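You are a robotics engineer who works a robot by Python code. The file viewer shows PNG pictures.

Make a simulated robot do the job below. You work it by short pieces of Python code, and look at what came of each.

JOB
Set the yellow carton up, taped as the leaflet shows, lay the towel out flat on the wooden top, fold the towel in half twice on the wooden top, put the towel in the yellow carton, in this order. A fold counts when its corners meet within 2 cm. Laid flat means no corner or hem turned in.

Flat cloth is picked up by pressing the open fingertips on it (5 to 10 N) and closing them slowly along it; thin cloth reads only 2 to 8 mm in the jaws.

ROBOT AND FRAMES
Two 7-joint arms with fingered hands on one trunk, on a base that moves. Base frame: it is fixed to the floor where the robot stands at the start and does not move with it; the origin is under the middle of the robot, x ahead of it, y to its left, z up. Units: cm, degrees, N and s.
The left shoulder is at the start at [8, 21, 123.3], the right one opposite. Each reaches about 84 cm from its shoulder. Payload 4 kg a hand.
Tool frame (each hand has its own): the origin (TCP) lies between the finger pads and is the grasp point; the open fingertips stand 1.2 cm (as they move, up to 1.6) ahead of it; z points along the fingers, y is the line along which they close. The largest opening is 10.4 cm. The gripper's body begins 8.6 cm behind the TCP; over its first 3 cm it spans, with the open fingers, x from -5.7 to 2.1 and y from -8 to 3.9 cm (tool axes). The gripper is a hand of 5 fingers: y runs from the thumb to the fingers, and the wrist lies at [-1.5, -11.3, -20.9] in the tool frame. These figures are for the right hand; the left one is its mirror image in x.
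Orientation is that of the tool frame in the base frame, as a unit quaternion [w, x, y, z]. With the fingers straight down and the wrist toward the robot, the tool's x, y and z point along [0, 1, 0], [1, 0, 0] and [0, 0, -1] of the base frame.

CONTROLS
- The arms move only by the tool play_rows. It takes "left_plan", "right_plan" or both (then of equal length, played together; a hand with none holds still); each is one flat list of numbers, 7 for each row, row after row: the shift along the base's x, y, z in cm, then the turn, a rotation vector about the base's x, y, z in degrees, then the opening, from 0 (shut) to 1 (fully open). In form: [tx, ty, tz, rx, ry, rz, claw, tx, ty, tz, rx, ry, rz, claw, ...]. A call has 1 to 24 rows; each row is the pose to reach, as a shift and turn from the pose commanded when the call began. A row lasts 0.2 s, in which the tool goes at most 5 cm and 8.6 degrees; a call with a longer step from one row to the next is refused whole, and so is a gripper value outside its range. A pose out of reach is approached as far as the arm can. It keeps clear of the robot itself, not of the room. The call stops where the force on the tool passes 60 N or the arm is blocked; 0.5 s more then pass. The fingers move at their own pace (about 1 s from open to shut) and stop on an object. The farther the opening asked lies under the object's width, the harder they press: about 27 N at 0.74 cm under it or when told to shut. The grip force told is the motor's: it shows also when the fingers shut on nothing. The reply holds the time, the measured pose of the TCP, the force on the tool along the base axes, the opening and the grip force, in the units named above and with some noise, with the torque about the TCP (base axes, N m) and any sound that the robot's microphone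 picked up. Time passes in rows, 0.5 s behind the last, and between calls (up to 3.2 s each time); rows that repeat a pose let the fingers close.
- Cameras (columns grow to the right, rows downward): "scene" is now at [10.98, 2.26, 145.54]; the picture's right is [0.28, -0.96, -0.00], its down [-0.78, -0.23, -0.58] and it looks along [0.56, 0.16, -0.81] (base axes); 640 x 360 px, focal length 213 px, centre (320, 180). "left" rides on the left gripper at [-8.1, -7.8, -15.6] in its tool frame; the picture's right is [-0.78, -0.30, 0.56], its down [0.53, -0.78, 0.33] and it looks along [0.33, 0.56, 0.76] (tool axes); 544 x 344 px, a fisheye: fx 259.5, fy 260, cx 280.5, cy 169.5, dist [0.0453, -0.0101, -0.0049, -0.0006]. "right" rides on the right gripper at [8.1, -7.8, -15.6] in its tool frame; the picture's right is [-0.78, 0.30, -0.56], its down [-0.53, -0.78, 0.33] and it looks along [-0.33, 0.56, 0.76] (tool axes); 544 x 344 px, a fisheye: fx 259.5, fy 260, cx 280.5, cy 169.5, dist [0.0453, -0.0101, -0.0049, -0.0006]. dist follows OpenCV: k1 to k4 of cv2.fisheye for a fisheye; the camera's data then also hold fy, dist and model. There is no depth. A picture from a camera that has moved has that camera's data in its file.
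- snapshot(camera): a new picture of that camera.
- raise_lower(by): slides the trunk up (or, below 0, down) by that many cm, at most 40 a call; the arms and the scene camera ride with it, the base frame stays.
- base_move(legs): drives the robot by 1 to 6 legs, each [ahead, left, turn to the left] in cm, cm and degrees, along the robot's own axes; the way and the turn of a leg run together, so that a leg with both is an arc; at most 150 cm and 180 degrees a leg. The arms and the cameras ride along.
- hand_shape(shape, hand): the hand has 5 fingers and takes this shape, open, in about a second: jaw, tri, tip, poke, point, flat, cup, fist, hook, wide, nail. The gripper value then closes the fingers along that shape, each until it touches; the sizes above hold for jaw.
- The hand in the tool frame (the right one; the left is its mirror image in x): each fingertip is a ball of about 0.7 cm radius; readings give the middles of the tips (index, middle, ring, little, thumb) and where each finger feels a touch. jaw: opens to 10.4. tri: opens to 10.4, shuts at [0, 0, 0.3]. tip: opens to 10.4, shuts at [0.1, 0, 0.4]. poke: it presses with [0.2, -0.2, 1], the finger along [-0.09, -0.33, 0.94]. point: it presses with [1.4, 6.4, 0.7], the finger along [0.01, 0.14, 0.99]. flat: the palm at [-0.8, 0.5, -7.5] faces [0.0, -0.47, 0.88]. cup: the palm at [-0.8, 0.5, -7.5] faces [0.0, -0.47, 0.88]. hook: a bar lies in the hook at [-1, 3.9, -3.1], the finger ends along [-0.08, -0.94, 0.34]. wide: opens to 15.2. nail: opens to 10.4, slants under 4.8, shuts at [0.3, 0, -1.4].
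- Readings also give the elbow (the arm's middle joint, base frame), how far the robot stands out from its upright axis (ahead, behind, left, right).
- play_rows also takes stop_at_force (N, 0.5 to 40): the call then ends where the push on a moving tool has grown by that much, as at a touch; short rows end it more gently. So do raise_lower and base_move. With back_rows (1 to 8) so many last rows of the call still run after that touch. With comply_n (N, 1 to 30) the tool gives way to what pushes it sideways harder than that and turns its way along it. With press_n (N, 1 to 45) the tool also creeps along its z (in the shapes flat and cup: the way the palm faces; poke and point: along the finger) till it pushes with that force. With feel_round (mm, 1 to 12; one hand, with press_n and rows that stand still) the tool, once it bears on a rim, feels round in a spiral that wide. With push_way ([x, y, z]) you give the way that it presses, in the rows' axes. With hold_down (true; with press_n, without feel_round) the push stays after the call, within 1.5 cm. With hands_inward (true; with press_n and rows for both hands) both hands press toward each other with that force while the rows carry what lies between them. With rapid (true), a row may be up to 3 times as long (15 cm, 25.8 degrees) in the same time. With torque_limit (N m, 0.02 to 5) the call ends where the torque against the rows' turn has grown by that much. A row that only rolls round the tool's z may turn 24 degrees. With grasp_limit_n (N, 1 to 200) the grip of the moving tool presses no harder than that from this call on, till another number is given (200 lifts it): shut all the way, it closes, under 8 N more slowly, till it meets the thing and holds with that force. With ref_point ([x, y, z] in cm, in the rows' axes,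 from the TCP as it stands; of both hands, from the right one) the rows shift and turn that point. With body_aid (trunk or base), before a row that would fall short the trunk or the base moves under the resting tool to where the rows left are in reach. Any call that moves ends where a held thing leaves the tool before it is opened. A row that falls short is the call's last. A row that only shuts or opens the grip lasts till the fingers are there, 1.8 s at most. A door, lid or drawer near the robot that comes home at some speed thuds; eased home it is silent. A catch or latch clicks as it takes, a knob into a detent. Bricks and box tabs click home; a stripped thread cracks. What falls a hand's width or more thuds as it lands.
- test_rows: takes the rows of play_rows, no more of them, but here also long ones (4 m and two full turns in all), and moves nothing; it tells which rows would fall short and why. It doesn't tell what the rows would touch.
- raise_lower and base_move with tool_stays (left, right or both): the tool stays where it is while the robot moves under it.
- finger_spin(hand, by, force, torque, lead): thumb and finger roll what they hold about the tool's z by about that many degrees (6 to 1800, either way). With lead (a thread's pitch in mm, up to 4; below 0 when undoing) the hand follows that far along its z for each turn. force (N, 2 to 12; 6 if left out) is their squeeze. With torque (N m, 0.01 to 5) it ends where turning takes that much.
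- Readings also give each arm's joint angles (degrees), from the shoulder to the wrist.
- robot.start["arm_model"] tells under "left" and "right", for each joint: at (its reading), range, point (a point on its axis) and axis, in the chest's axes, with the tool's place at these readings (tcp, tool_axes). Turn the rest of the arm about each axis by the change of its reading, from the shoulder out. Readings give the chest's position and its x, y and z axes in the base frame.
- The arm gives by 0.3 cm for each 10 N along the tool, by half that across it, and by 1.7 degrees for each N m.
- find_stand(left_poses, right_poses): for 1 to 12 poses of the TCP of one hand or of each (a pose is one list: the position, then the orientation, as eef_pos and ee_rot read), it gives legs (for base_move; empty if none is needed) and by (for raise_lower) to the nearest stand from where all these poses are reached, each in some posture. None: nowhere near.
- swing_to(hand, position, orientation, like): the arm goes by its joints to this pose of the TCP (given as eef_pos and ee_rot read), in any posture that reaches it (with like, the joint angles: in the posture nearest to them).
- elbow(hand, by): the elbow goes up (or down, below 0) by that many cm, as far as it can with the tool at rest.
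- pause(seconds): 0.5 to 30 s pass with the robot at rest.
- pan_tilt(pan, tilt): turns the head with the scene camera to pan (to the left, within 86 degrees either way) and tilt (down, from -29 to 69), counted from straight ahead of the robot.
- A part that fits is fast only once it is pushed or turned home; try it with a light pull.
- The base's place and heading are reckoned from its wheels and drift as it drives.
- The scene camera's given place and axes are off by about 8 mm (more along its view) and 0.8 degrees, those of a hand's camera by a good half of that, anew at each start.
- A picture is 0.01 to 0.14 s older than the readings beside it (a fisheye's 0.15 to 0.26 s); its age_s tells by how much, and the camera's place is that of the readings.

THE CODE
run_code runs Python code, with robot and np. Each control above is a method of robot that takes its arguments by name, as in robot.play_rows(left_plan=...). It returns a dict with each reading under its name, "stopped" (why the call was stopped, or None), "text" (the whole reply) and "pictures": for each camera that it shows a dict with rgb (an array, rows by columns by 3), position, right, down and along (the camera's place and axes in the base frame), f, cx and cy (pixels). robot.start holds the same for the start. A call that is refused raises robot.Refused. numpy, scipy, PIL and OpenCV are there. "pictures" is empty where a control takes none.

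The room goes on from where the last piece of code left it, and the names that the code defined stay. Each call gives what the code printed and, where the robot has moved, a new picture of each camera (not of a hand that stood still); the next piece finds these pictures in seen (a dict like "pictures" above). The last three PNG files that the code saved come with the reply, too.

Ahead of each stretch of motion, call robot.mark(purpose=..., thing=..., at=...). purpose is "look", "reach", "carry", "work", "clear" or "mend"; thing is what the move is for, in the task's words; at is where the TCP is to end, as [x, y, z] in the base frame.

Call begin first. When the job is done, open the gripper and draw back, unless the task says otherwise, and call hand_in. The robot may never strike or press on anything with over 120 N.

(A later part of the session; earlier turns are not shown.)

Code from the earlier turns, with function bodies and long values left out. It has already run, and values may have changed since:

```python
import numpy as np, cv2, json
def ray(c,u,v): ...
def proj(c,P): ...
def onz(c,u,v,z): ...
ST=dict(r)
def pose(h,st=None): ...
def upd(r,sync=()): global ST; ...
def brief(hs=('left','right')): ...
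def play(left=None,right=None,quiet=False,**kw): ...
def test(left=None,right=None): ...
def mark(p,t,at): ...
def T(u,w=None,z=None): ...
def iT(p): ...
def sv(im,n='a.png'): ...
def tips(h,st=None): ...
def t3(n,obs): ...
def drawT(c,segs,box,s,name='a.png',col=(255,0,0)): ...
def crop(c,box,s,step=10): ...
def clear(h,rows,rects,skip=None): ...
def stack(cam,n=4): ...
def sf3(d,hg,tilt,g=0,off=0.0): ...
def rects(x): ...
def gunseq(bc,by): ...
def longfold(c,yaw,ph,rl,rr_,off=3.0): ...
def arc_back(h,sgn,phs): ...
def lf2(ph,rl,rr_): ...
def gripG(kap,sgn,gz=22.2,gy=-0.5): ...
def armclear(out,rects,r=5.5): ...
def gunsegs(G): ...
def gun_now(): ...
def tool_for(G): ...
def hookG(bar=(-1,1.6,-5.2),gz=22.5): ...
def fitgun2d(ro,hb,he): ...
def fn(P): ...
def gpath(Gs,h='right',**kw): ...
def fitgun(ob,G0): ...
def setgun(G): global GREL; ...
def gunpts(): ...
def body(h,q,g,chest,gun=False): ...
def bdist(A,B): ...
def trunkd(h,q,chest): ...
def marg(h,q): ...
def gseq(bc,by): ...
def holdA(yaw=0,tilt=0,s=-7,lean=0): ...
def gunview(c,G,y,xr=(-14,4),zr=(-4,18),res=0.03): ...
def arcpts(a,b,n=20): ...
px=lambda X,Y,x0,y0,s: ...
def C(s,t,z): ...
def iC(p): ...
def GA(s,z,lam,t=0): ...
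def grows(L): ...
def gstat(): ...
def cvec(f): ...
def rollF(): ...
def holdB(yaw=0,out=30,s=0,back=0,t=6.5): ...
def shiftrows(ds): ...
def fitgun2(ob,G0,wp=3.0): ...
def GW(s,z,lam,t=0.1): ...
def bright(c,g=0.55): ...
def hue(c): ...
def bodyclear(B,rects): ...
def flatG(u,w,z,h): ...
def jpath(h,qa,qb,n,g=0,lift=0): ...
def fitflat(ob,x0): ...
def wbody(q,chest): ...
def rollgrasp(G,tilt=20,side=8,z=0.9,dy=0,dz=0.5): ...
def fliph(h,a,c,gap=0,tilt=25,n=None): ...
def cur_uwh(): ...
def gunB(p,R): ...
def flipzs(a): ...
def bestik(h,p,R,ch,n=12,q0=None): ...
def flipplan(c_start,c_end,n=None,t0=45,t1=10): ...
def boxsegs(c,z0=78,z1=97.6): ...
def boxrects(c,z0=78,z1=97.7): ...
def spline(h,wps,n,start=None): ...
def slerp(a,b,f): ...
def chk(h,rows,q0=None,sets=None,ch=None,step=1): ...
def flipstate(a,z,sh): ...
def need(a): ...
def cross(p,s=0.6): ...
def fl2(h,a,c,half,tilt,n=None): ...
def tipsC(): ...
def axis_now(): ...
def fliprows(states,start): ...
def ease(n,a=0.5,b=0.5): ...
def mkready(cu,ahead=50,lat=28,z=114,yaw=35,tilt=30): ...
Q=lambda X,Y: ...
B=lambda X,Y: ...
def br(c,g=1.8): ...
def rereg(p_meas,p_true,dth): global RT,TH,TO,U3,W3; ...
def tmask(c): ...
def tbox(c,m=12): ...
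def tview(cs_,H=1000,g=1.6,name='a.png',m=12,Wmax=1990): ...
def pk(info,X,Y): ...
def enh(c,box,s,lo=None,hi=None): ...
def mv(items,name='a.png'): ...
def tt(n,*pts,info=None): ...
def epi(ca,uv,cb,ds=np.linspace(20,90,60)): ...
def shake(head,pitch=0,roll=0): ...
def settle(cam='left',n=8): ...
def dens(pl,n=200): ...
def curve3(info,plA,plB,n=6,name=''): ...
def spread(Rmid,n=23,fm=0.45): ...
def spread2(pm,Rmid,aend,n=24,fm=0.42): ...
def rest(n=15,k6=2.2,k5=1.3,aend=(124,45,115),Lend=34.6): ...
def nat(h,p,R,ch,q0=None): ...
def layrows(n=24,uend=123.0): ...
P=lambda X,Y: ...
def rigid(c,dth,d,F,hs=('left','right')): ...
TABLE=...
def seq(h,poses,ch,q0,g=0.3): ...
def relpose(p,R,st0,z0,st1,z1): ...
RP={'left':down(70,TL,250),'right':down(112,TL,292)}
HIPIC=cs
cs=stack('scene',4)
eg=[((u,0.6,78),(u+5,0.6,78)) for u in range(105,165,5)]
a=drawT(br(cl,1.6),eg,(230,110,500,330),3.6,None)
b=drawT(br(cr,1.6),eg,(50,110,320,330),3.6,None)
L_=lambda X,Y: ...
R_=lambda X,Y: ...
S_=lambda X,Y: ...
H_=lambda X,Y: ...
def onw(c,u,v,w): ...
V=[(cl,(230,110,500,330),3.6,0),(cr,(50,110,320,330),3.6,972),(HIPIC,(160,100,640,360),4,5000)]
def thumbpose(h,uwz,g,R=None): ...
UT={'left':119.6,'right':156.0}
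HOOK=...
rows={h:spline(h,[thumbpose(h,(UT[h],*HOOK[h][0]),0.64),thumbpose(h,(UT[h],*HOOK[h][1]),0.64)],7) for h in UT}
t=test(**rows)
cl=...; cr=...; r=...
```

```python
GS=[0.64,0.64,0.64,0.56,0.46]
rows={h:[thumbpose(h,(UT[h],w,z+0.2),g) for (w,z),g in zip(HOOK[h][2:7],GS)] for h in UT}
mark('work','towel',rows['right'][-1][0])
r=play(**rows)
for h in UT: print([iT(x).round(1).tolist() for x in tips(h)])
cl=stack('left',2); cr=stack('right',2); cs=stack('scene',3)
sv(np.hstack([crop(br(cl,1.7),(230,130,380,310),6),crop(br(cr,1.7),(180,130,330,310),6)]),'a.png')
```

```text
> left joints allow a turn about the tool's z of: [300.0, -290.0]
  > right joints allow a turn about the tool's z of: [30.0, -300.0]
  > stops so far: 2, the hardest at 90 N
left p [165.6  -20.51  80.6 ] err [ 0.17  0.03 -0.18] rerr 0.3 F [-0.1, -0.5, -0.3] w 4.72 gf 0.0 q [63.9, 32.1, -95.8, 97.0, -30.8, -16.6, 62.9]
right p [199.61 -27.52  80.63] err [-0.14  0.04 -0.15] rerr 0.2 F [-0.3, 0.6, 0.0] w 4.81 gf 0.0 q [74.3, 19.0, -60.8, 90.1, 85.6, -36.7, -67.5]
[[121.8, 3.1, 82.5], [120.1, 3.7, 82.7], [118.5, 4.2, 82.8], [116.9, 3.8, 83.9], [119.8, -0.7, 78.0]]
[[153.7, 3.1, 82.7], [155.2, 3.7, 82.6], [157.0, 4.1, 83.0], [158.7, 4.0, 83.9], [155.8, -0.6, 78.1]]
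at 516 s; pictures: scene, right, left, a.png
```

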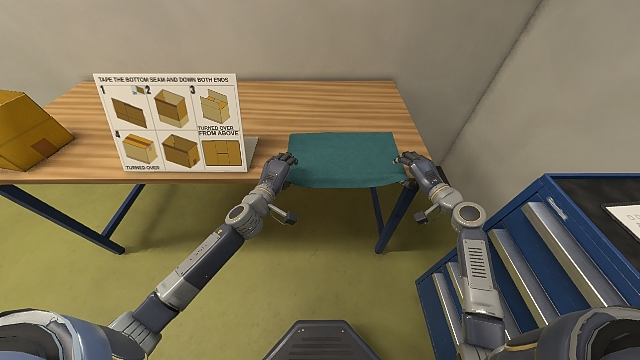

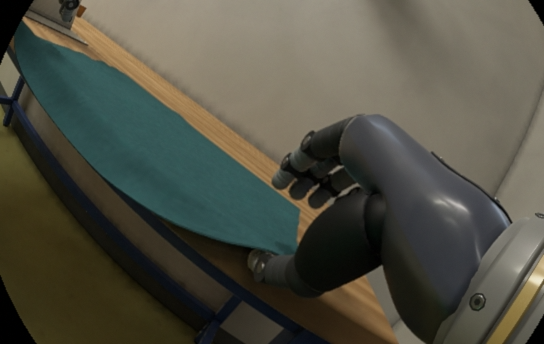

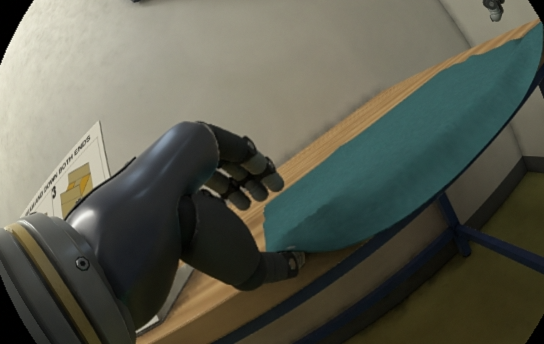

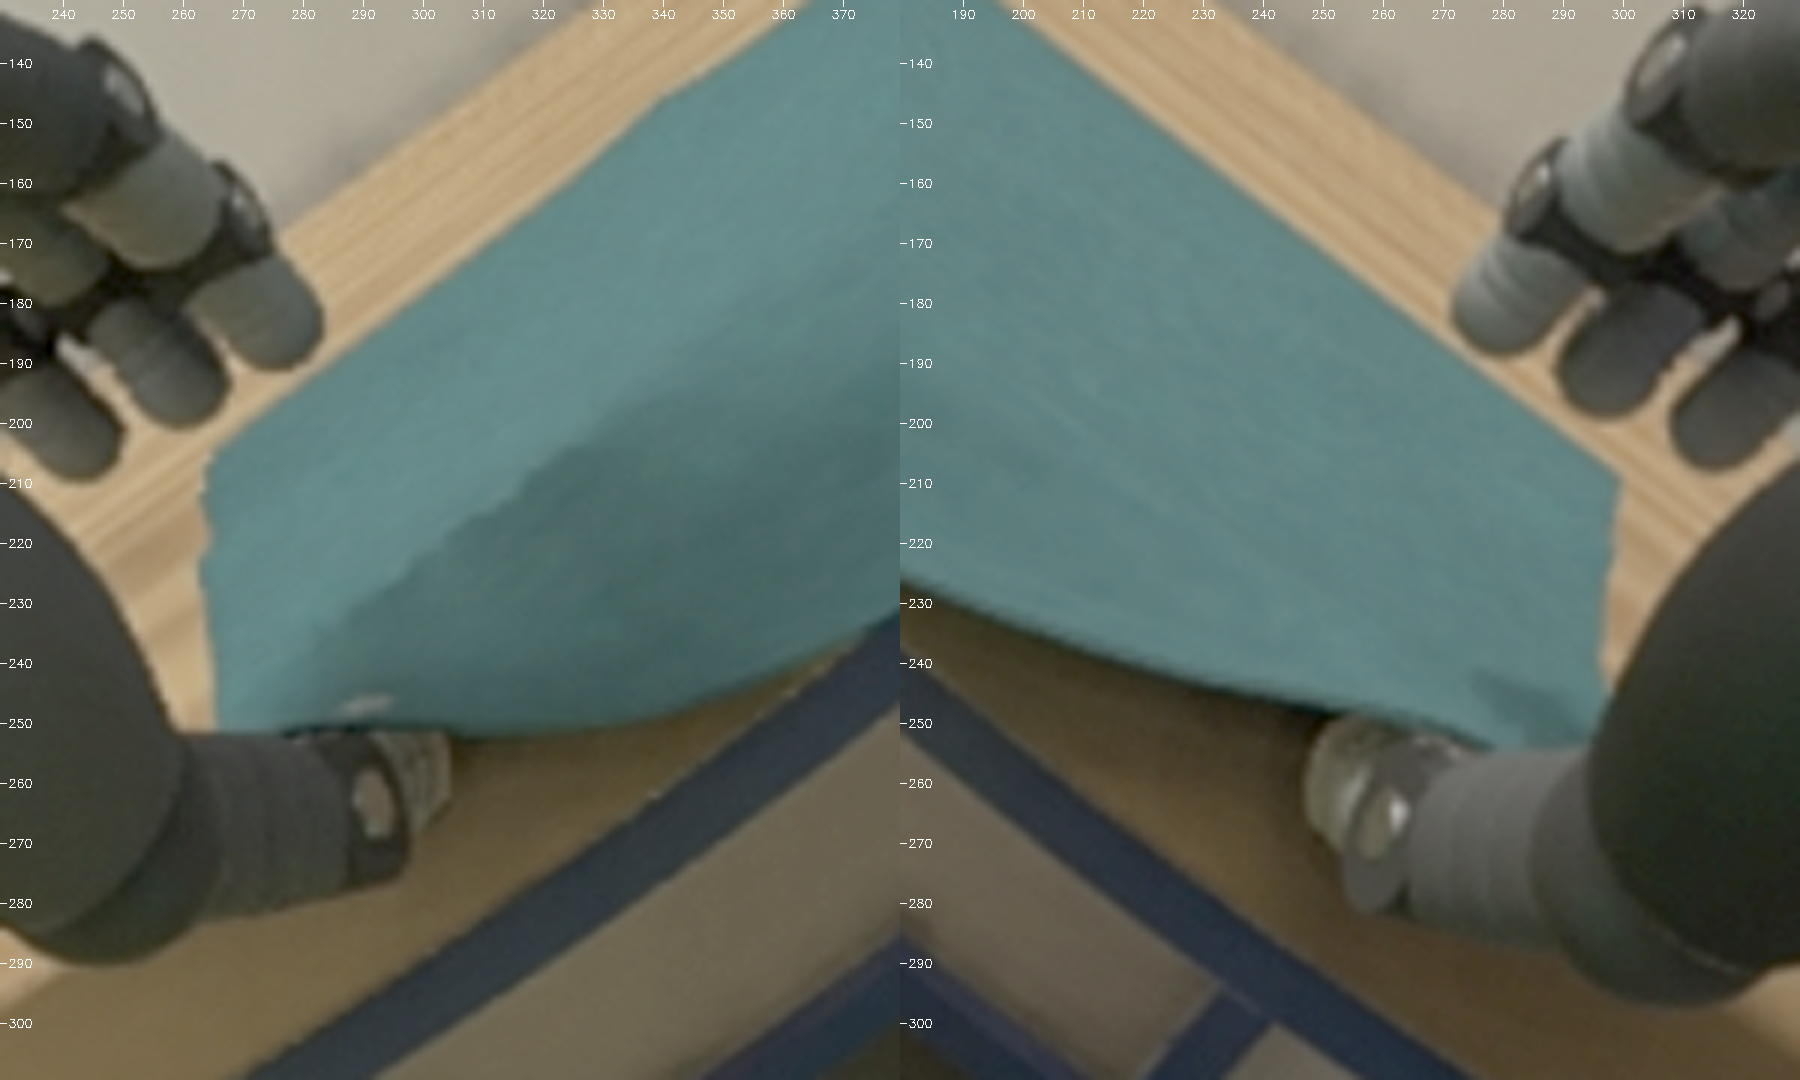

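```python
cs=stack('scene',3); cl=stack('left',3); cr=stack('right',3)
sv(np.hstack([cv2.resize(br(c,1.4)['rgb'],None,fx=1.8,fy=1.8,interpolation=cv2.INTER_CUBIC) for c in (cl,cr)]),'a.png')
sv(cv2.resize(br(cs,1.3)['rgb'],None,fx=2.5,fy=2.5,interpolation=cv2.INTER_CUBIC),'b.png')
brief()
for h in ('left','right'): print(h, np.array([iT(t) for t in tips(h)]))
```

```text
left p [165.6  -20.51  80.6 ] err [ 0.17  0.03 -0.18] rerr 0.3 F [-0.1, -0.5, -0.3] w 4.72 gf 0.0 q [63.9, 32.1, -95.8, 97.0, -30.8, -16.6, 62.9]
right p [199.61 -27.52  80.63] err [-0.14  0.04 -0.15] rerr 0.2 F [-0.3, 0.6, 0.0] w 4.81 gf 0.0 q [74.3, 19.0, -60.8, 90.1, 85.6, -36.7, -67.5]
left [[121.75   3.14  82.54]
 [120.1    3.74  82.66]
 [118.5    4.16  82.78]
 [116.86   3.79  83.87]
 [119.79  -0.69  77.96]]
right [[153.74   3.14  82.69]
 [155.19   3.69  82.6 ]
 [156.98   4.14  82.97]
 [158.68   3.96  83.89]
 [155.8   -0.6   78.05]]
at 516 s; pictures: a.png, b.png
```

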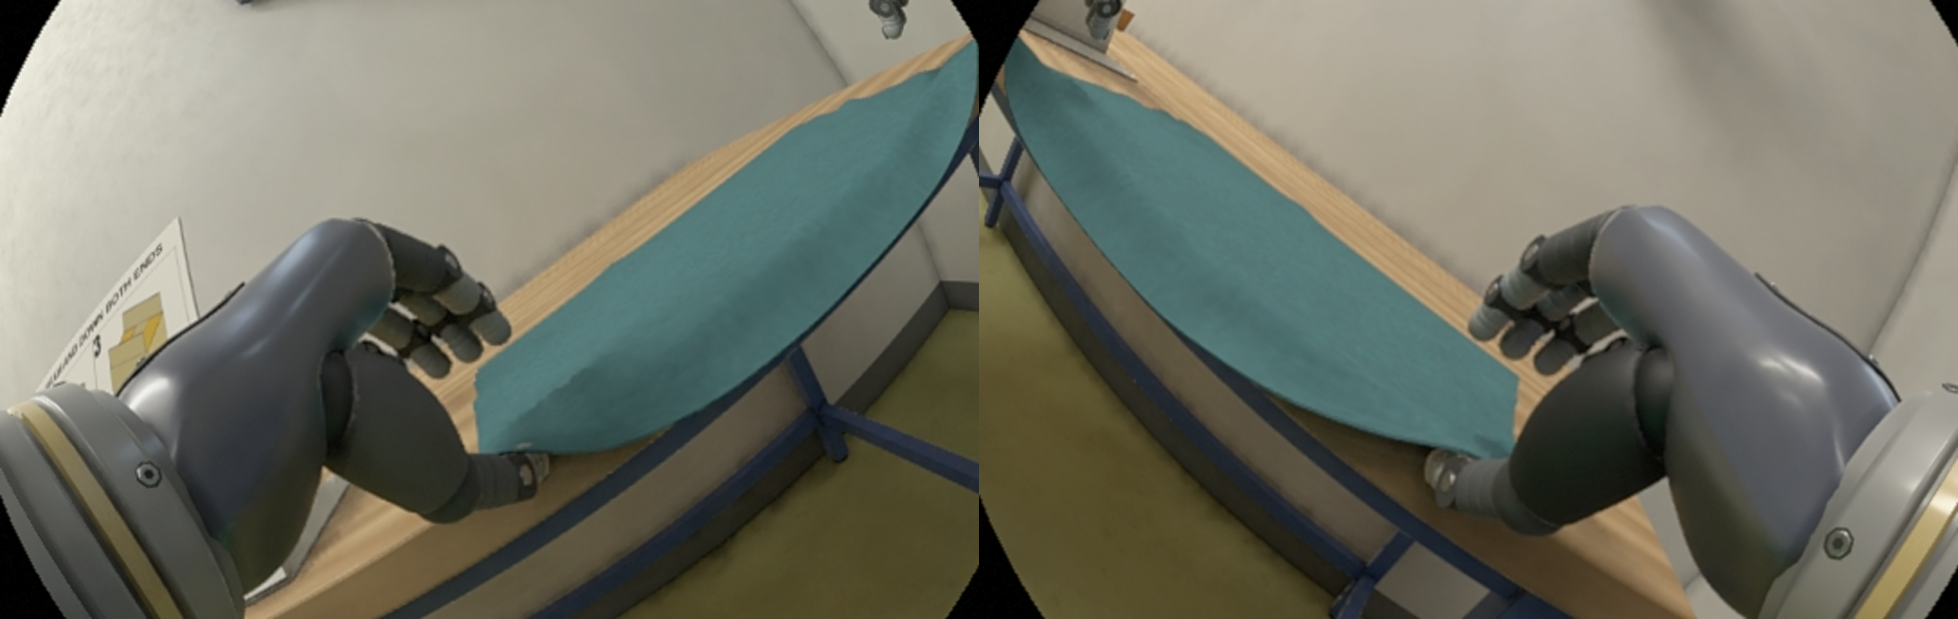

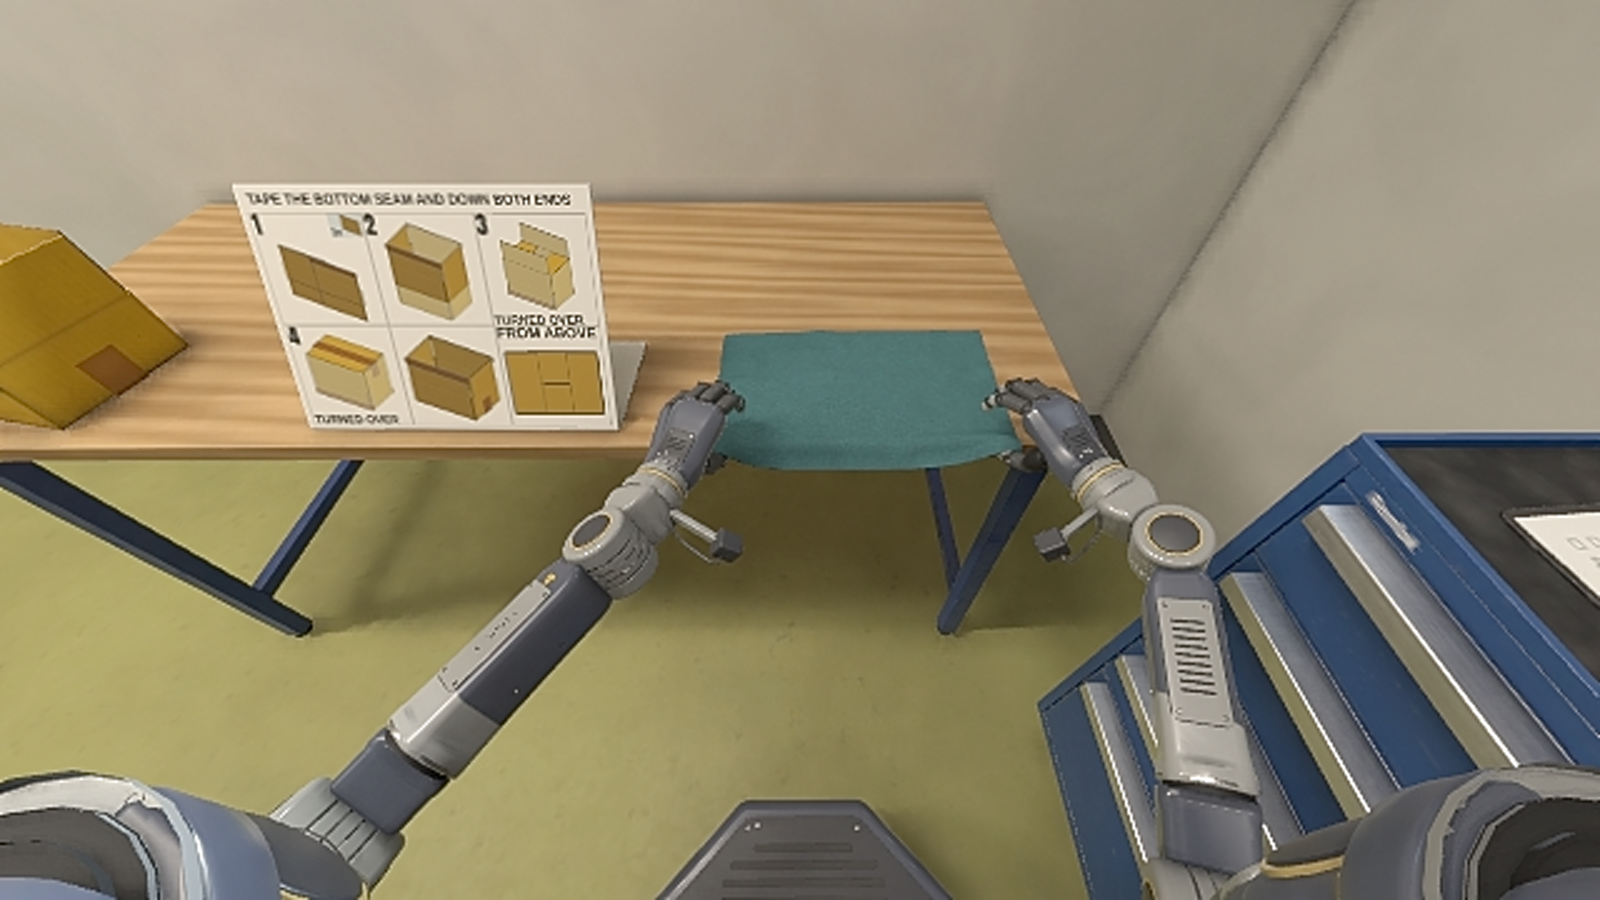

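```python
i1=mv([(cl,(240,190,340,290),9),(cr,(220,190,320,290),9)],'a.png')
i2=mv([(cs,(260,145,320,205),14),(cs,(375,145,435,205),14)],'b.png')
for h,c in(('left',cl),('right',cr)):
    print(h, proj(c,tips(h)), proj(cs,tips(h)))
```

```text
left [[278.27 185.59]
 [260.66 195.58]
 [244.48 205.  ]
 [220.38 207.17]
 [298.23 263.8 ]] [[296.   163.04]
 [291.05 161.53]
 [286.23 160.41]
 [280.62 158.84]
 [290.56 181.14]]
right [[282.1  180.9 ]
 [296.8  192.15]
 [317.26 200.88]
 [340.96 204.65]
 [261.06 260.56]] [[394.48 161.85]
 [398.49 160.79]
 [403.92 158.97]
 [410.18 157.27]
 [399.72 179.81]]
at 516 s; pictures: a.png, b.png
```

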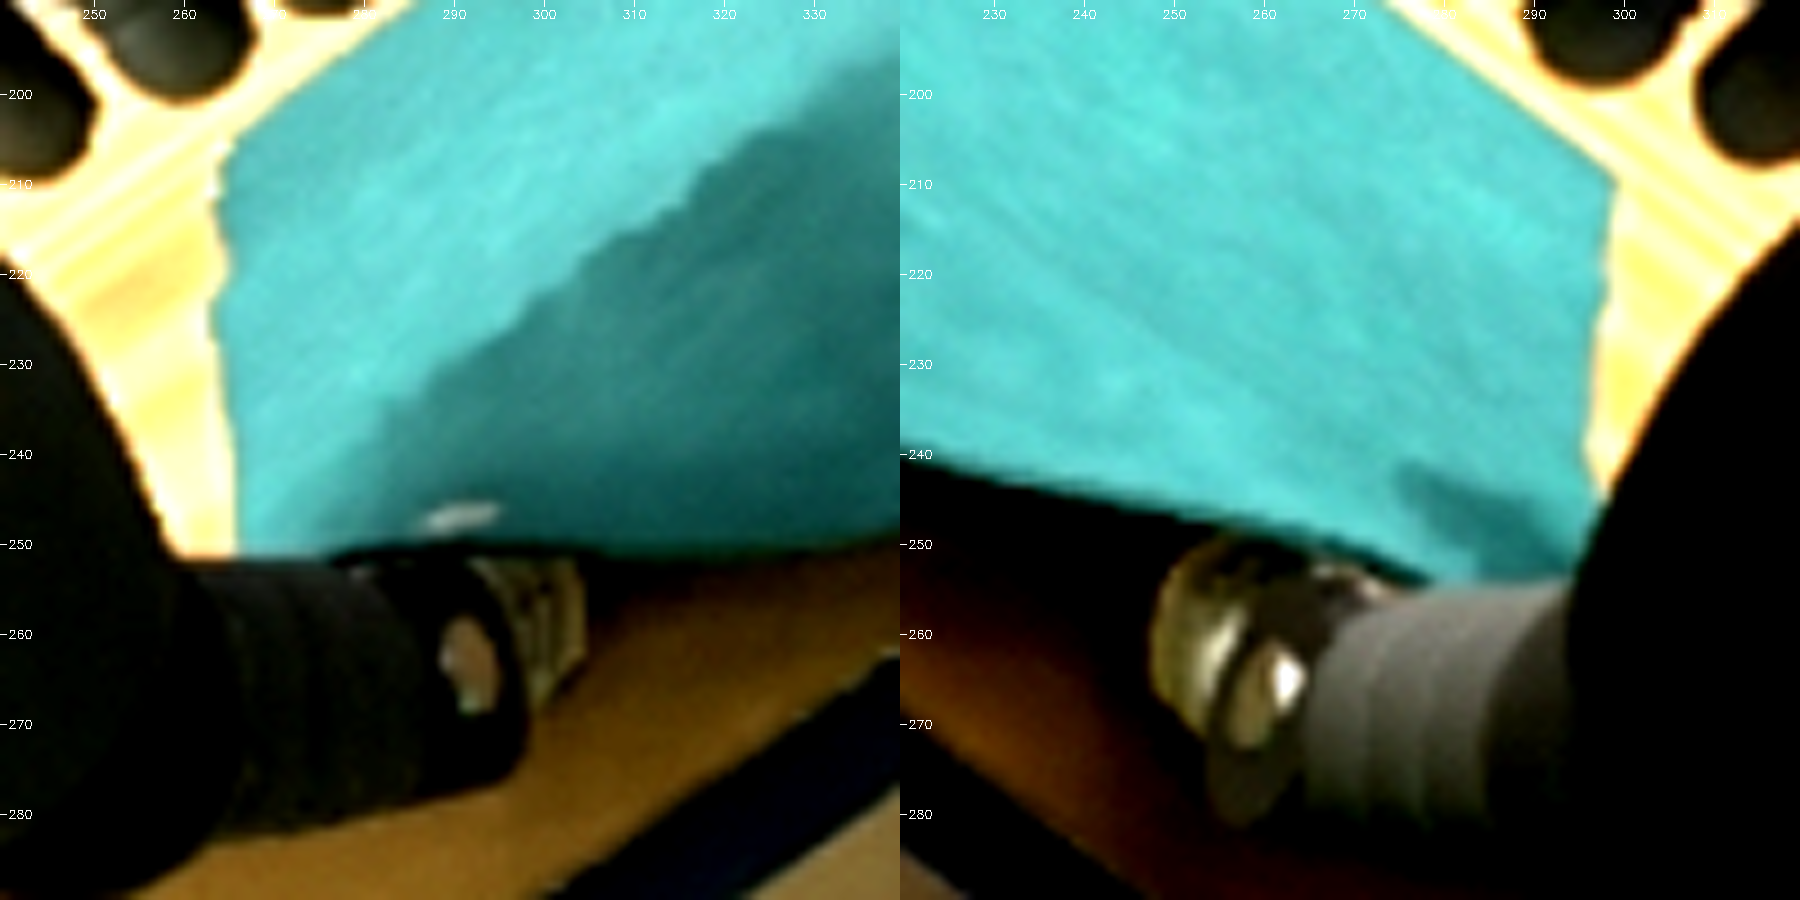

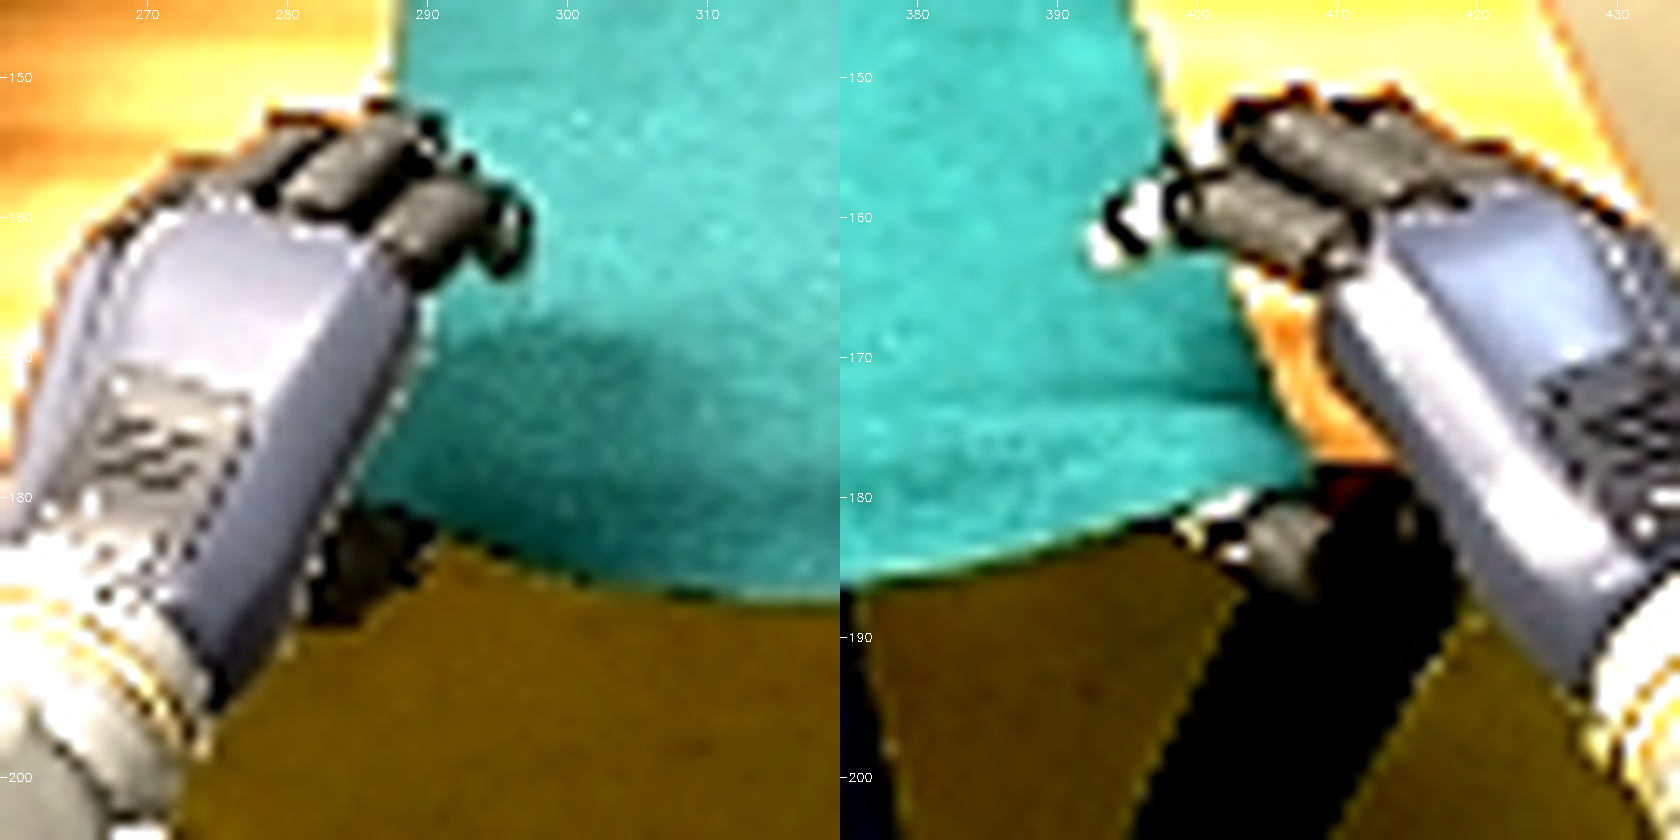

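```python
rows={h:[thumbpose(h,(UT[h],w,z),g) for w,z,g in((-0.5,78.35,0.41),(-0.3,78.6,0.36),(0.0,78.85,0.31),(0.3,79.0,0.26),(0.5,79.0,0.22))] for h in('left','right')}
mark('reach','towel',rows['right'][-1][0])
r=play(rows['left'],rows['right'])
cs=stack('scene',3); cl=stack('left',3); cr=stack('right',3)
i1=mv([(cl,(230,180,330,280),9),(cr,(230,180,330,280),9)],'a.png')
i2=mv([(cs,(260,145,320,205),14),(cs,(375,145,435,205),14)],'b.png')
for h,c in(('left',cl),('right',cr)):
    print(h, iT(tips(h)[4]), proj(c,tips(h))[[0,4]], proj(cs,tips(h))[[0,4]])
```

```text
> left_touch: [-, -, -, -, [0.39, -2.64, 1.15]]
  > left joints allow a turn about the tool's z of: [300.0, -290.0]
  > right joints allow a turn about the tool's z of: [30.0, -300.0]
  > stops so far: 2, the hardest at 90 N
left p [165.27 -20.29  80.6 ] err [ 0.03 -0.22 -0.06] rerr 0.5 F [-3.8, -10.5, 1.4] w 2.95 gf 5.1 q [63.3, 33.5, -95.6, 96.6, -29.3, -16.9, 63.2]
right p [200.05 -27.26  80.66] err [-0.08 -0.01  0.  ] rerr 0.2 F [1.1, 0.0, 0.2] w 2.48 gf 0.0 q [72.9, 20.3, -60.1, 88.6, 87.0, -36.0, -68.1]
left [119.7   -0.02  78.63] [[282.97 197.78]
 [295.75 252.07]] [[294.27 166.04]
 [290.36 178.2 ]]
right [155.92   0.43  78.97] [[277.37 192.08]
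 [266.64 244.04]] [[396.16 164.65]
 [399.98 175.56]]
at 519 s; pictures: scene, right, left, a.png, b.png
```

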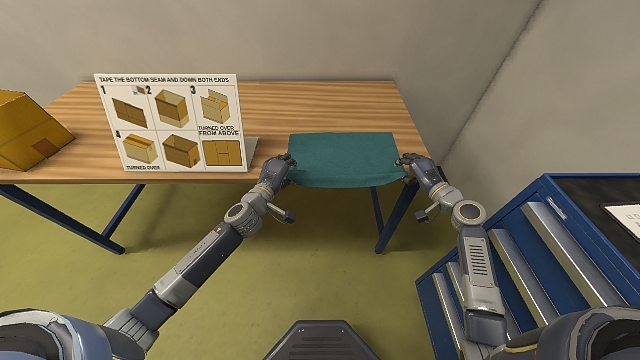

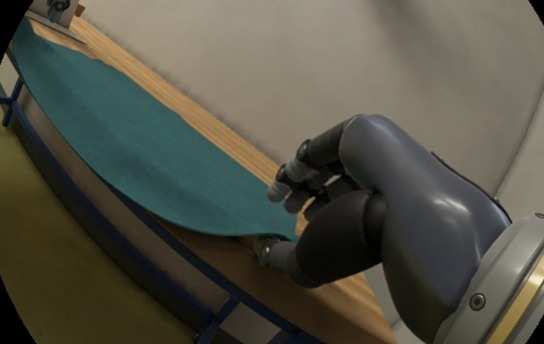

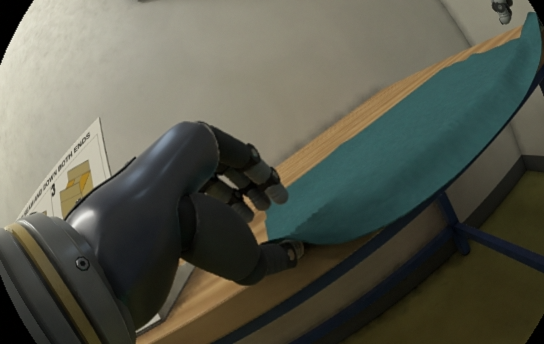

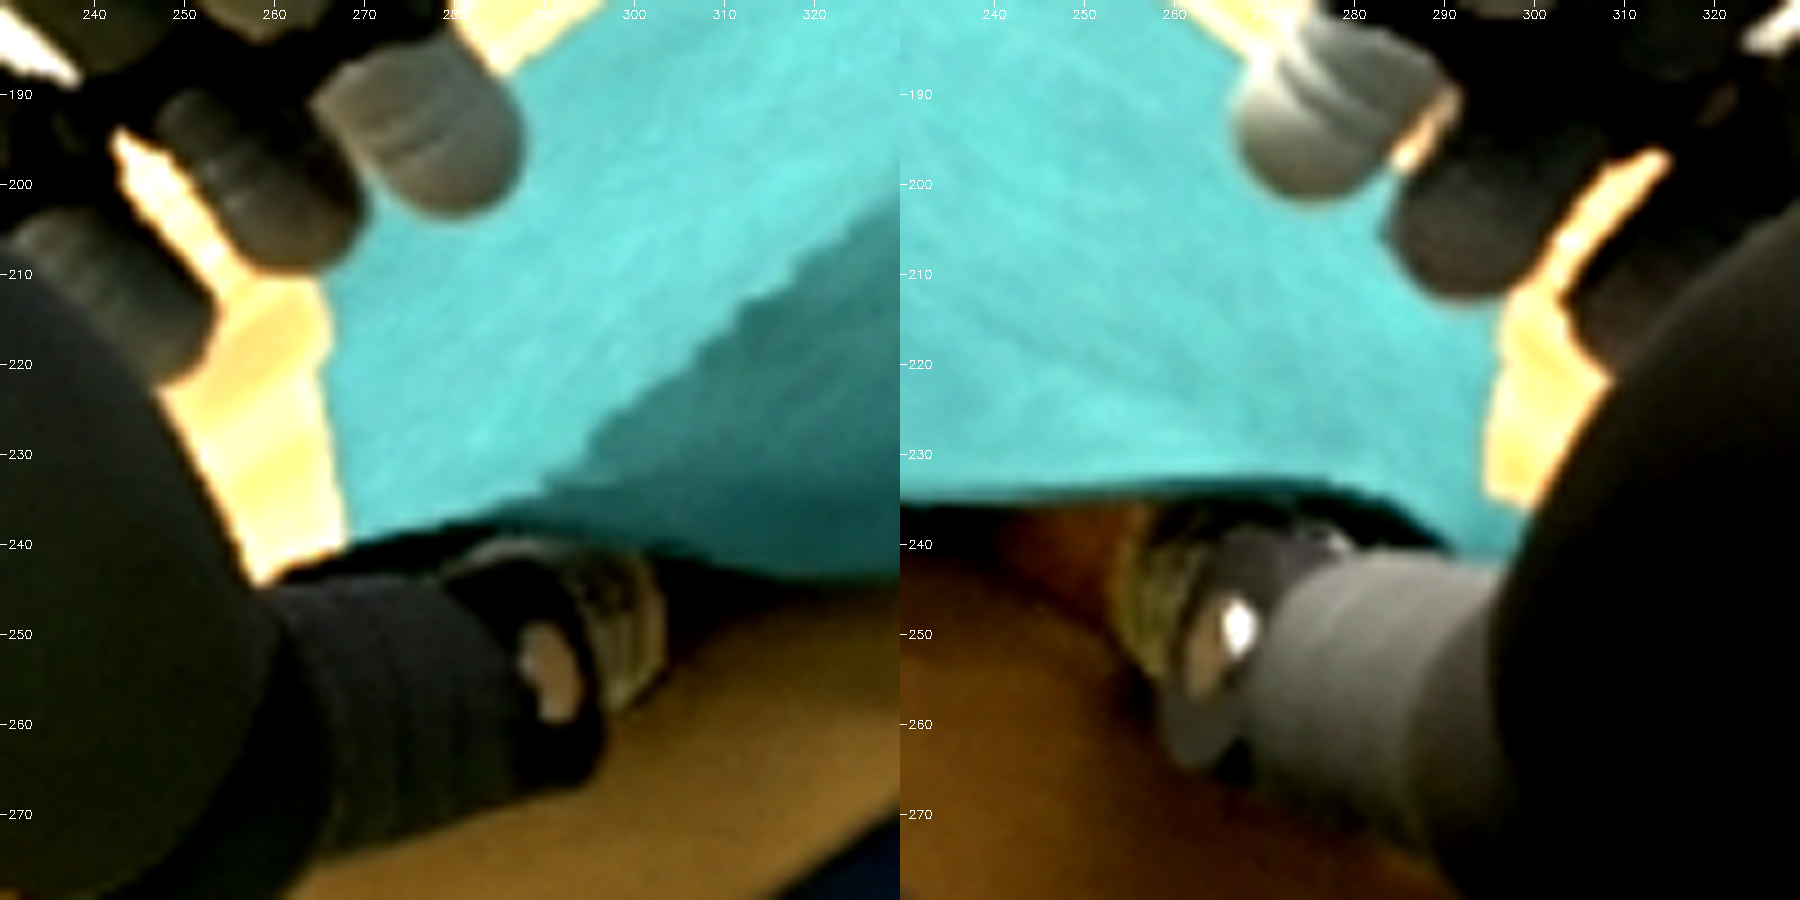

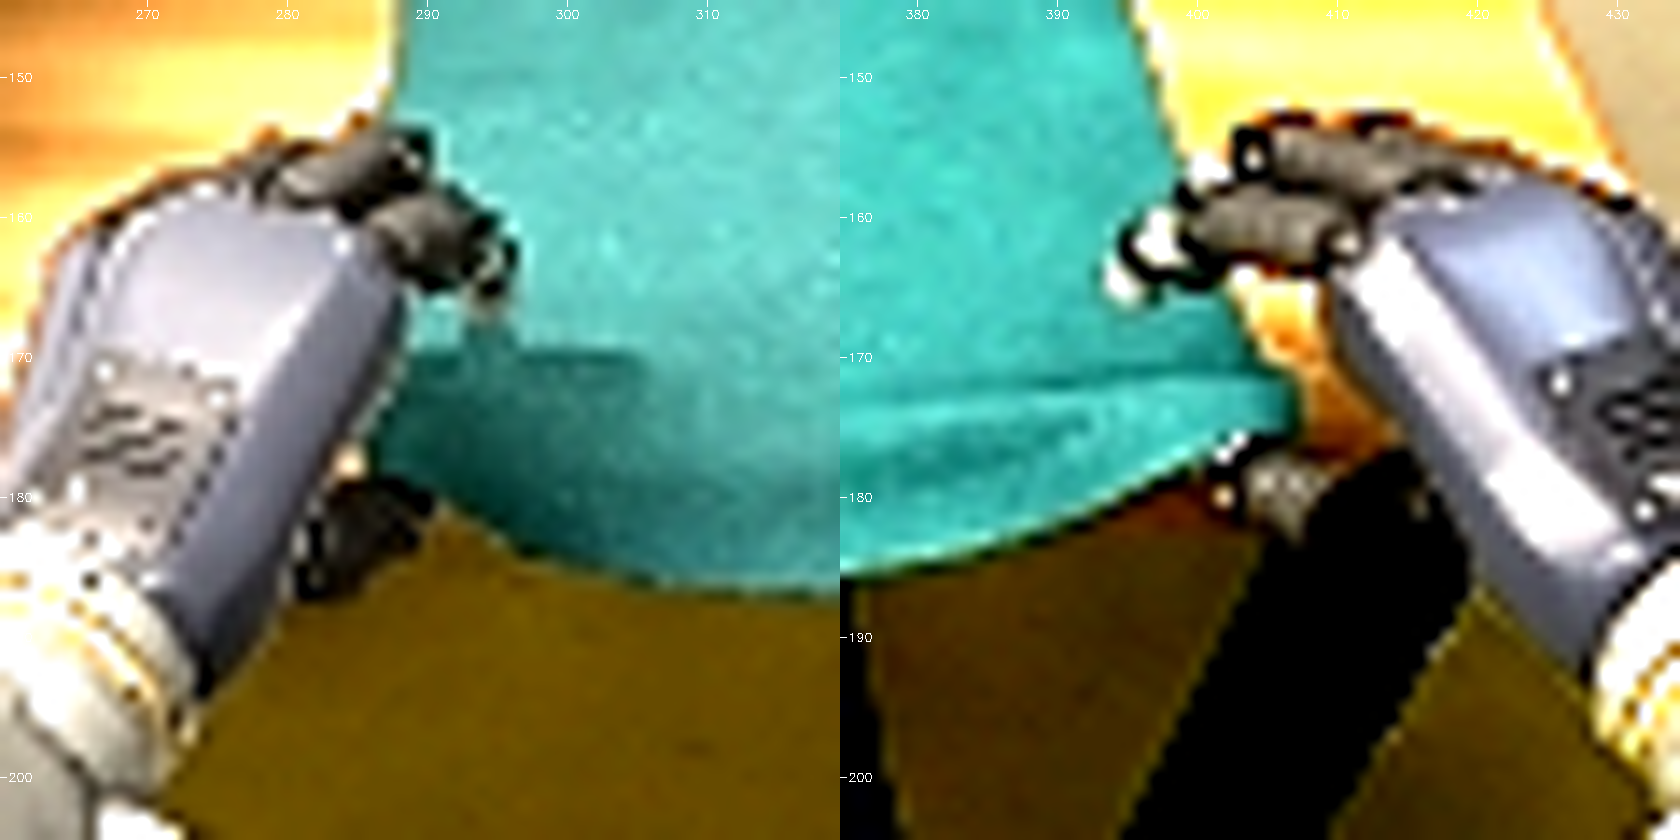

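```python
rl=[thumbpose('left',(UT['left'],w,z),g) for w,z,g in((0.15,79.0,0.19),(0.05,79.1,0.15),(0.1,79.15,0.10),(0.15,79.2,0.06),(0.2,79.2,0.03),(0.2,79.2,0.0),(0.2,79.2,0.0))]
rr=[thumbpose('right',(UT['right'],w,z),g) for w,z,g in((0.5,79.05,0.18),(0.5,79.1,0.14),(0.5,79.15,0.10),(0.5,79.2,0.06),(0.5,79.2,0.03),(0.5,79.2,0.0),(0.5,79.2,0.0))]
mark('reach','towel',rr[-1][0])
r=play(rl,rr,grasp_limit_n=10)
cs=stack('scene',3); cl=stack('left',3); cr=stack('right',3)
i1=mv([(cl,(230,170,330,270),9),(cr,(230,170,330,270),9)],'a.png')
i2=mv([(cs,(260,145,320,205),14),(cs,(375,145,435,205),14)],'b.png')
for h,c in(('left',cl),('right',cr)):
    print(h, iT(tips(h)[4]), iT(pose(h)[0]), proj(c,tips(h))[[0,4]], proj(cs,tips(h))[[0,4]])
```

```text
> right_touch: [-, -, -, -, [0.3, -1.42, 1.31]]
  > left joints allow a turn about the tool's z of: [300.0, -300.0]
  > right joints allow a turn about the tool's z of: [30.0, -300.0]
  > stops so far: 2, the hardest at 90 N
left p [164.67 -20.82  80.01] err [-0.11  0.19 -0.01] rerr 0.1 F [-0.5, 0.4, 0.1] w 0.0 gf 0.1 q [67.4, 31.1, -97.8, 97.0, -31.3, -14.7, 62.4]
right p [200.13 -28.    80.06] err [-0.14 -0.01  0.04] rerr 0.2 F [-0.1, 0.2, 1.5] w 0.0 gf 5.6 q [75.0, 18.1, -59.9, 89.1, 87.3, -38.0, -70.4]
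left [119.42   0.4   79.22] [119.56   0.68  80.01] [[285.67 209.8 ]
 [284.56 231.56]] [[292.07 172.19]
 [289.3  176.14]]
right [155.83   0.51  79.02] [155.74   0.77  80.06] [[271.89 209.43]
 [271.54 232.06]] [[397.38 171.37]
 [399.76 175.34]]
at 522 s; pictures: scene, right, left, a.png, b.png
```

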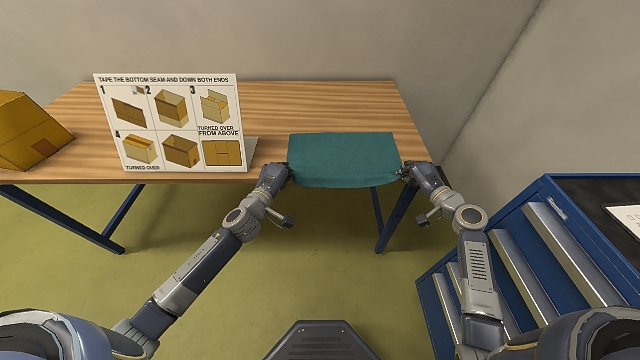

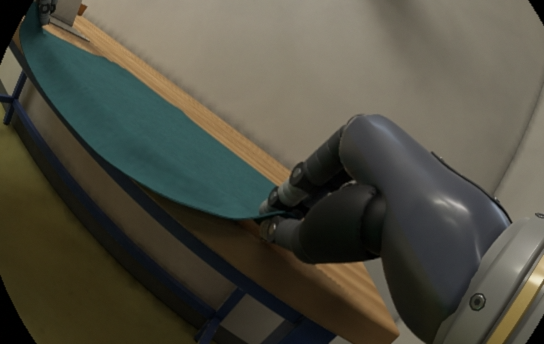

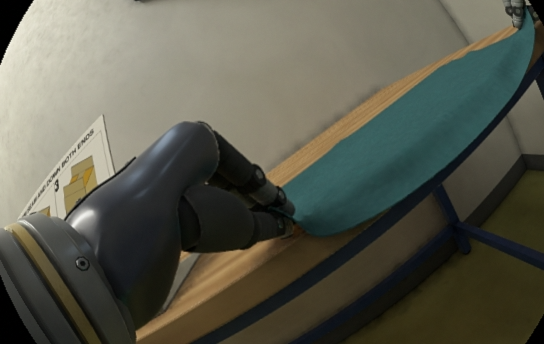

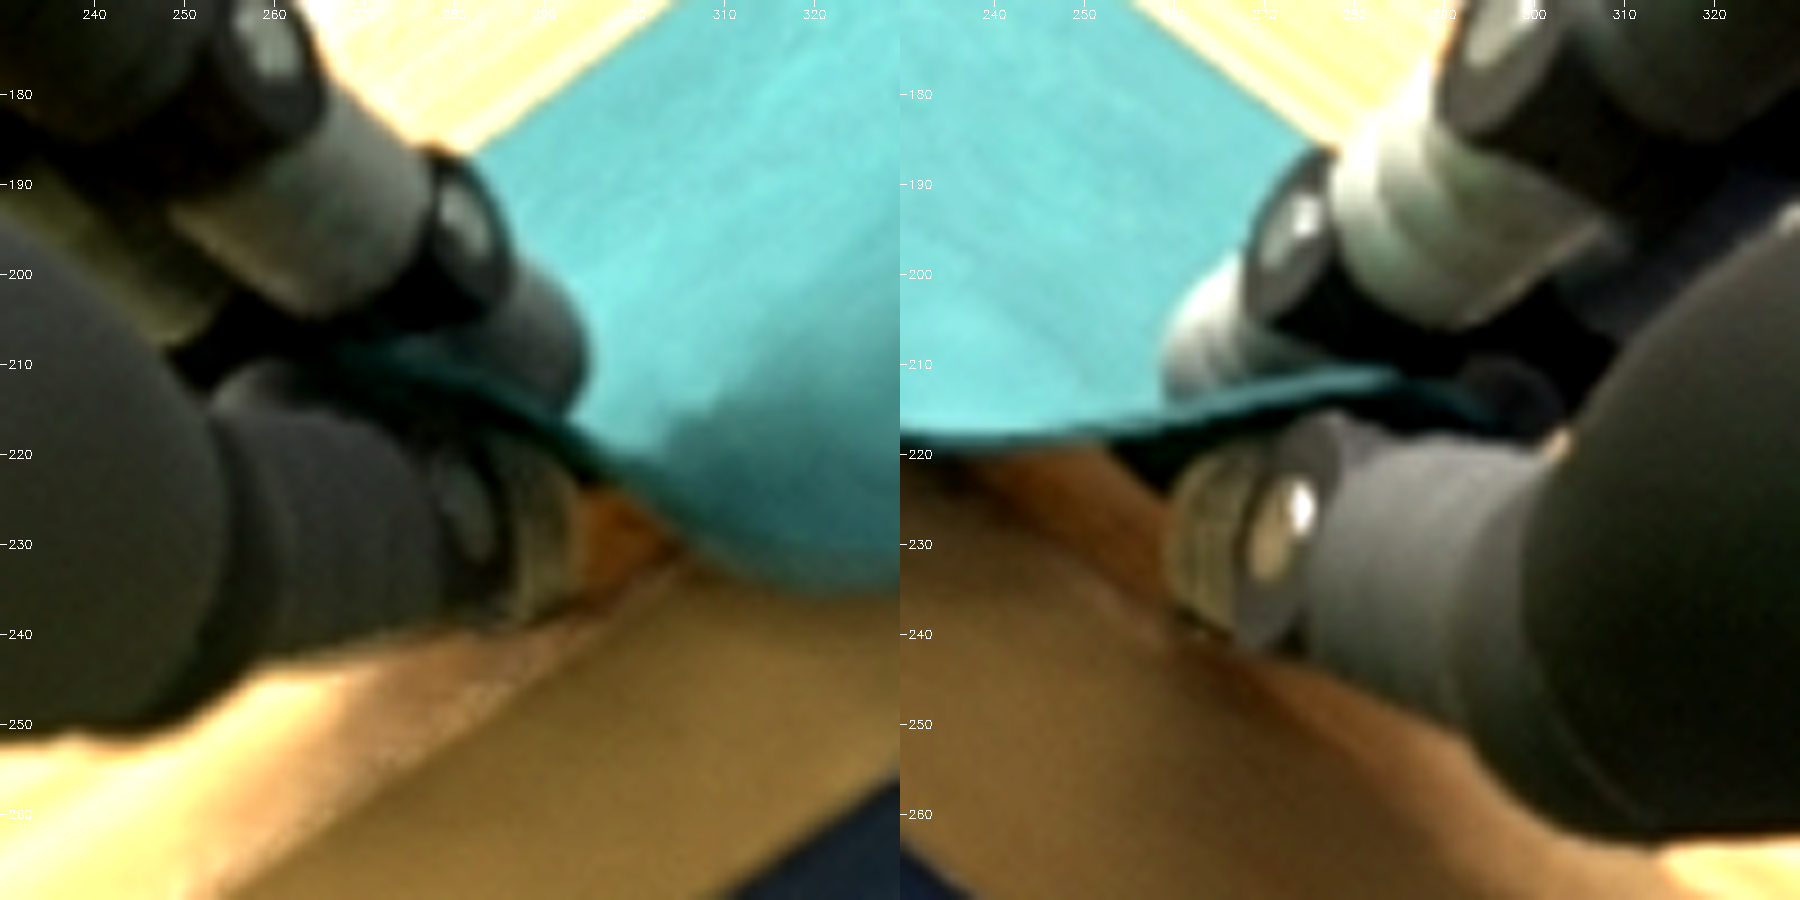

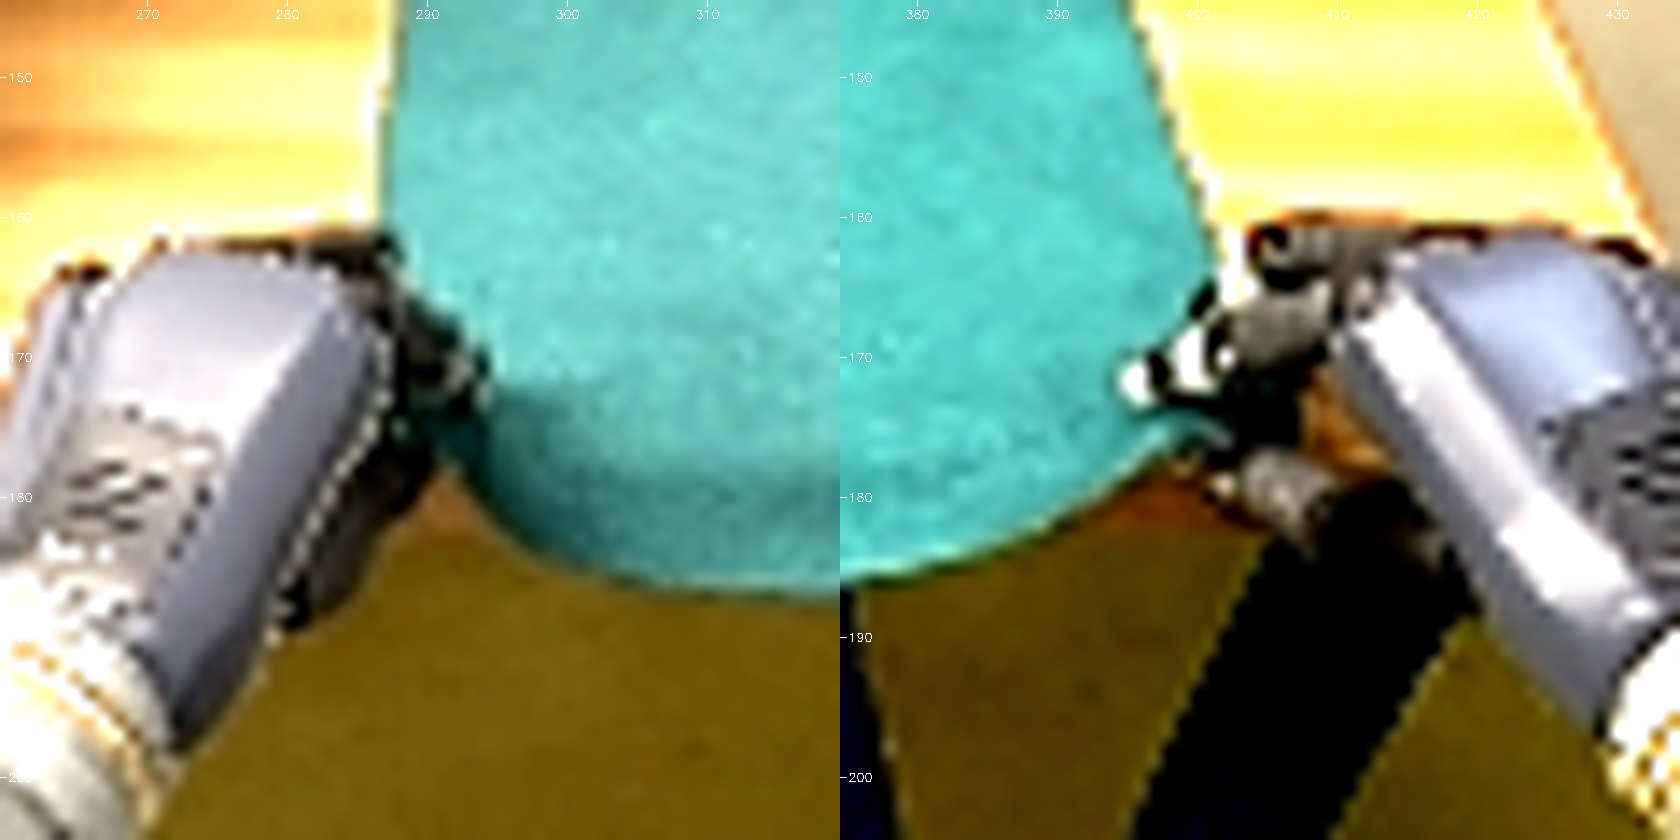

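```python
print(ST['text'])
```

```text
t: 520.9
left_eef_pos: [164.67, -20.82, 80.01]
left_ee_rot: [0.11, 0.248, 0.879, 0.392]
left_contact_force: [-0.5, 0.4, 0.1]
left_wrist_torque: [0.03, 0.03, -0.03]
left_gripper_width: 0.0
left_grip_force: 0.1
left_shape: jaw
left_fingertips: [[-0.61, 0.71, 0.36], [1.13, 0.77, 0.57], [2.68, 0.4, 0.02], [4.13, 0.47, -1.18], [0.04, -0.79, 0.3]]
left_joint angles: [67.4, 31.1, -97.8, 97.0, -31.3, -14.7, 62.4]
left_elbow: [129.84, -60.5, 82.63]
right_eef_pos: [200.13, -28.0, 80.06]
right_ee_rot: [-0.037, -0.081, 0.91, 0.406]
right_contact_force: [-0.1, 0.2, 1.5]
right_wrist_torque: [0.01, -0.01, -0.03]
right_gripper_width: 0.0
right_grip_force: 5.6
right_shape: jaw
right_fingertips: [[0.59, 0.57, 0.5], [-1.07, 0.56, 0.68], [-2.82, 0.03, 0.04], [-4.27, 0.21, -1.19], [0.02, -0.96, 0.49]]
right_touch: [-, -, -, -, [0.3, -1.42, 1.31]]
right_joint angles: [75.0, 18.1, -59.9, 89.1, 87.3, -38.0, -70.4]
right_elbow: [193.58, -77.47, 79.55]
left joints allow a turn about the tool's z of: [300.0, -300.0]
right joints allow a turn about the tool's z of: [30.0, -300.0]
trunk travel left (down, up): [-45.8, 38.2]
robot x, y, heading: [162.79, -79.41, 78.6]
stands out: [60.9, 27.0, 43.8, 41.7]
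chest position: [162.91, -79.61, 108.21]
chest axes: [[0.1999, 0.9798, -0.0019], [-0.9798, 0.1999, 0.0001], [0.0005, 0.0018, 1.0]]
head pan, tilt: [-0.1, 50.0]
stops so far: 2, the hardest at 90 N
at 522 s; pictures: none, as the robot has not moved
```

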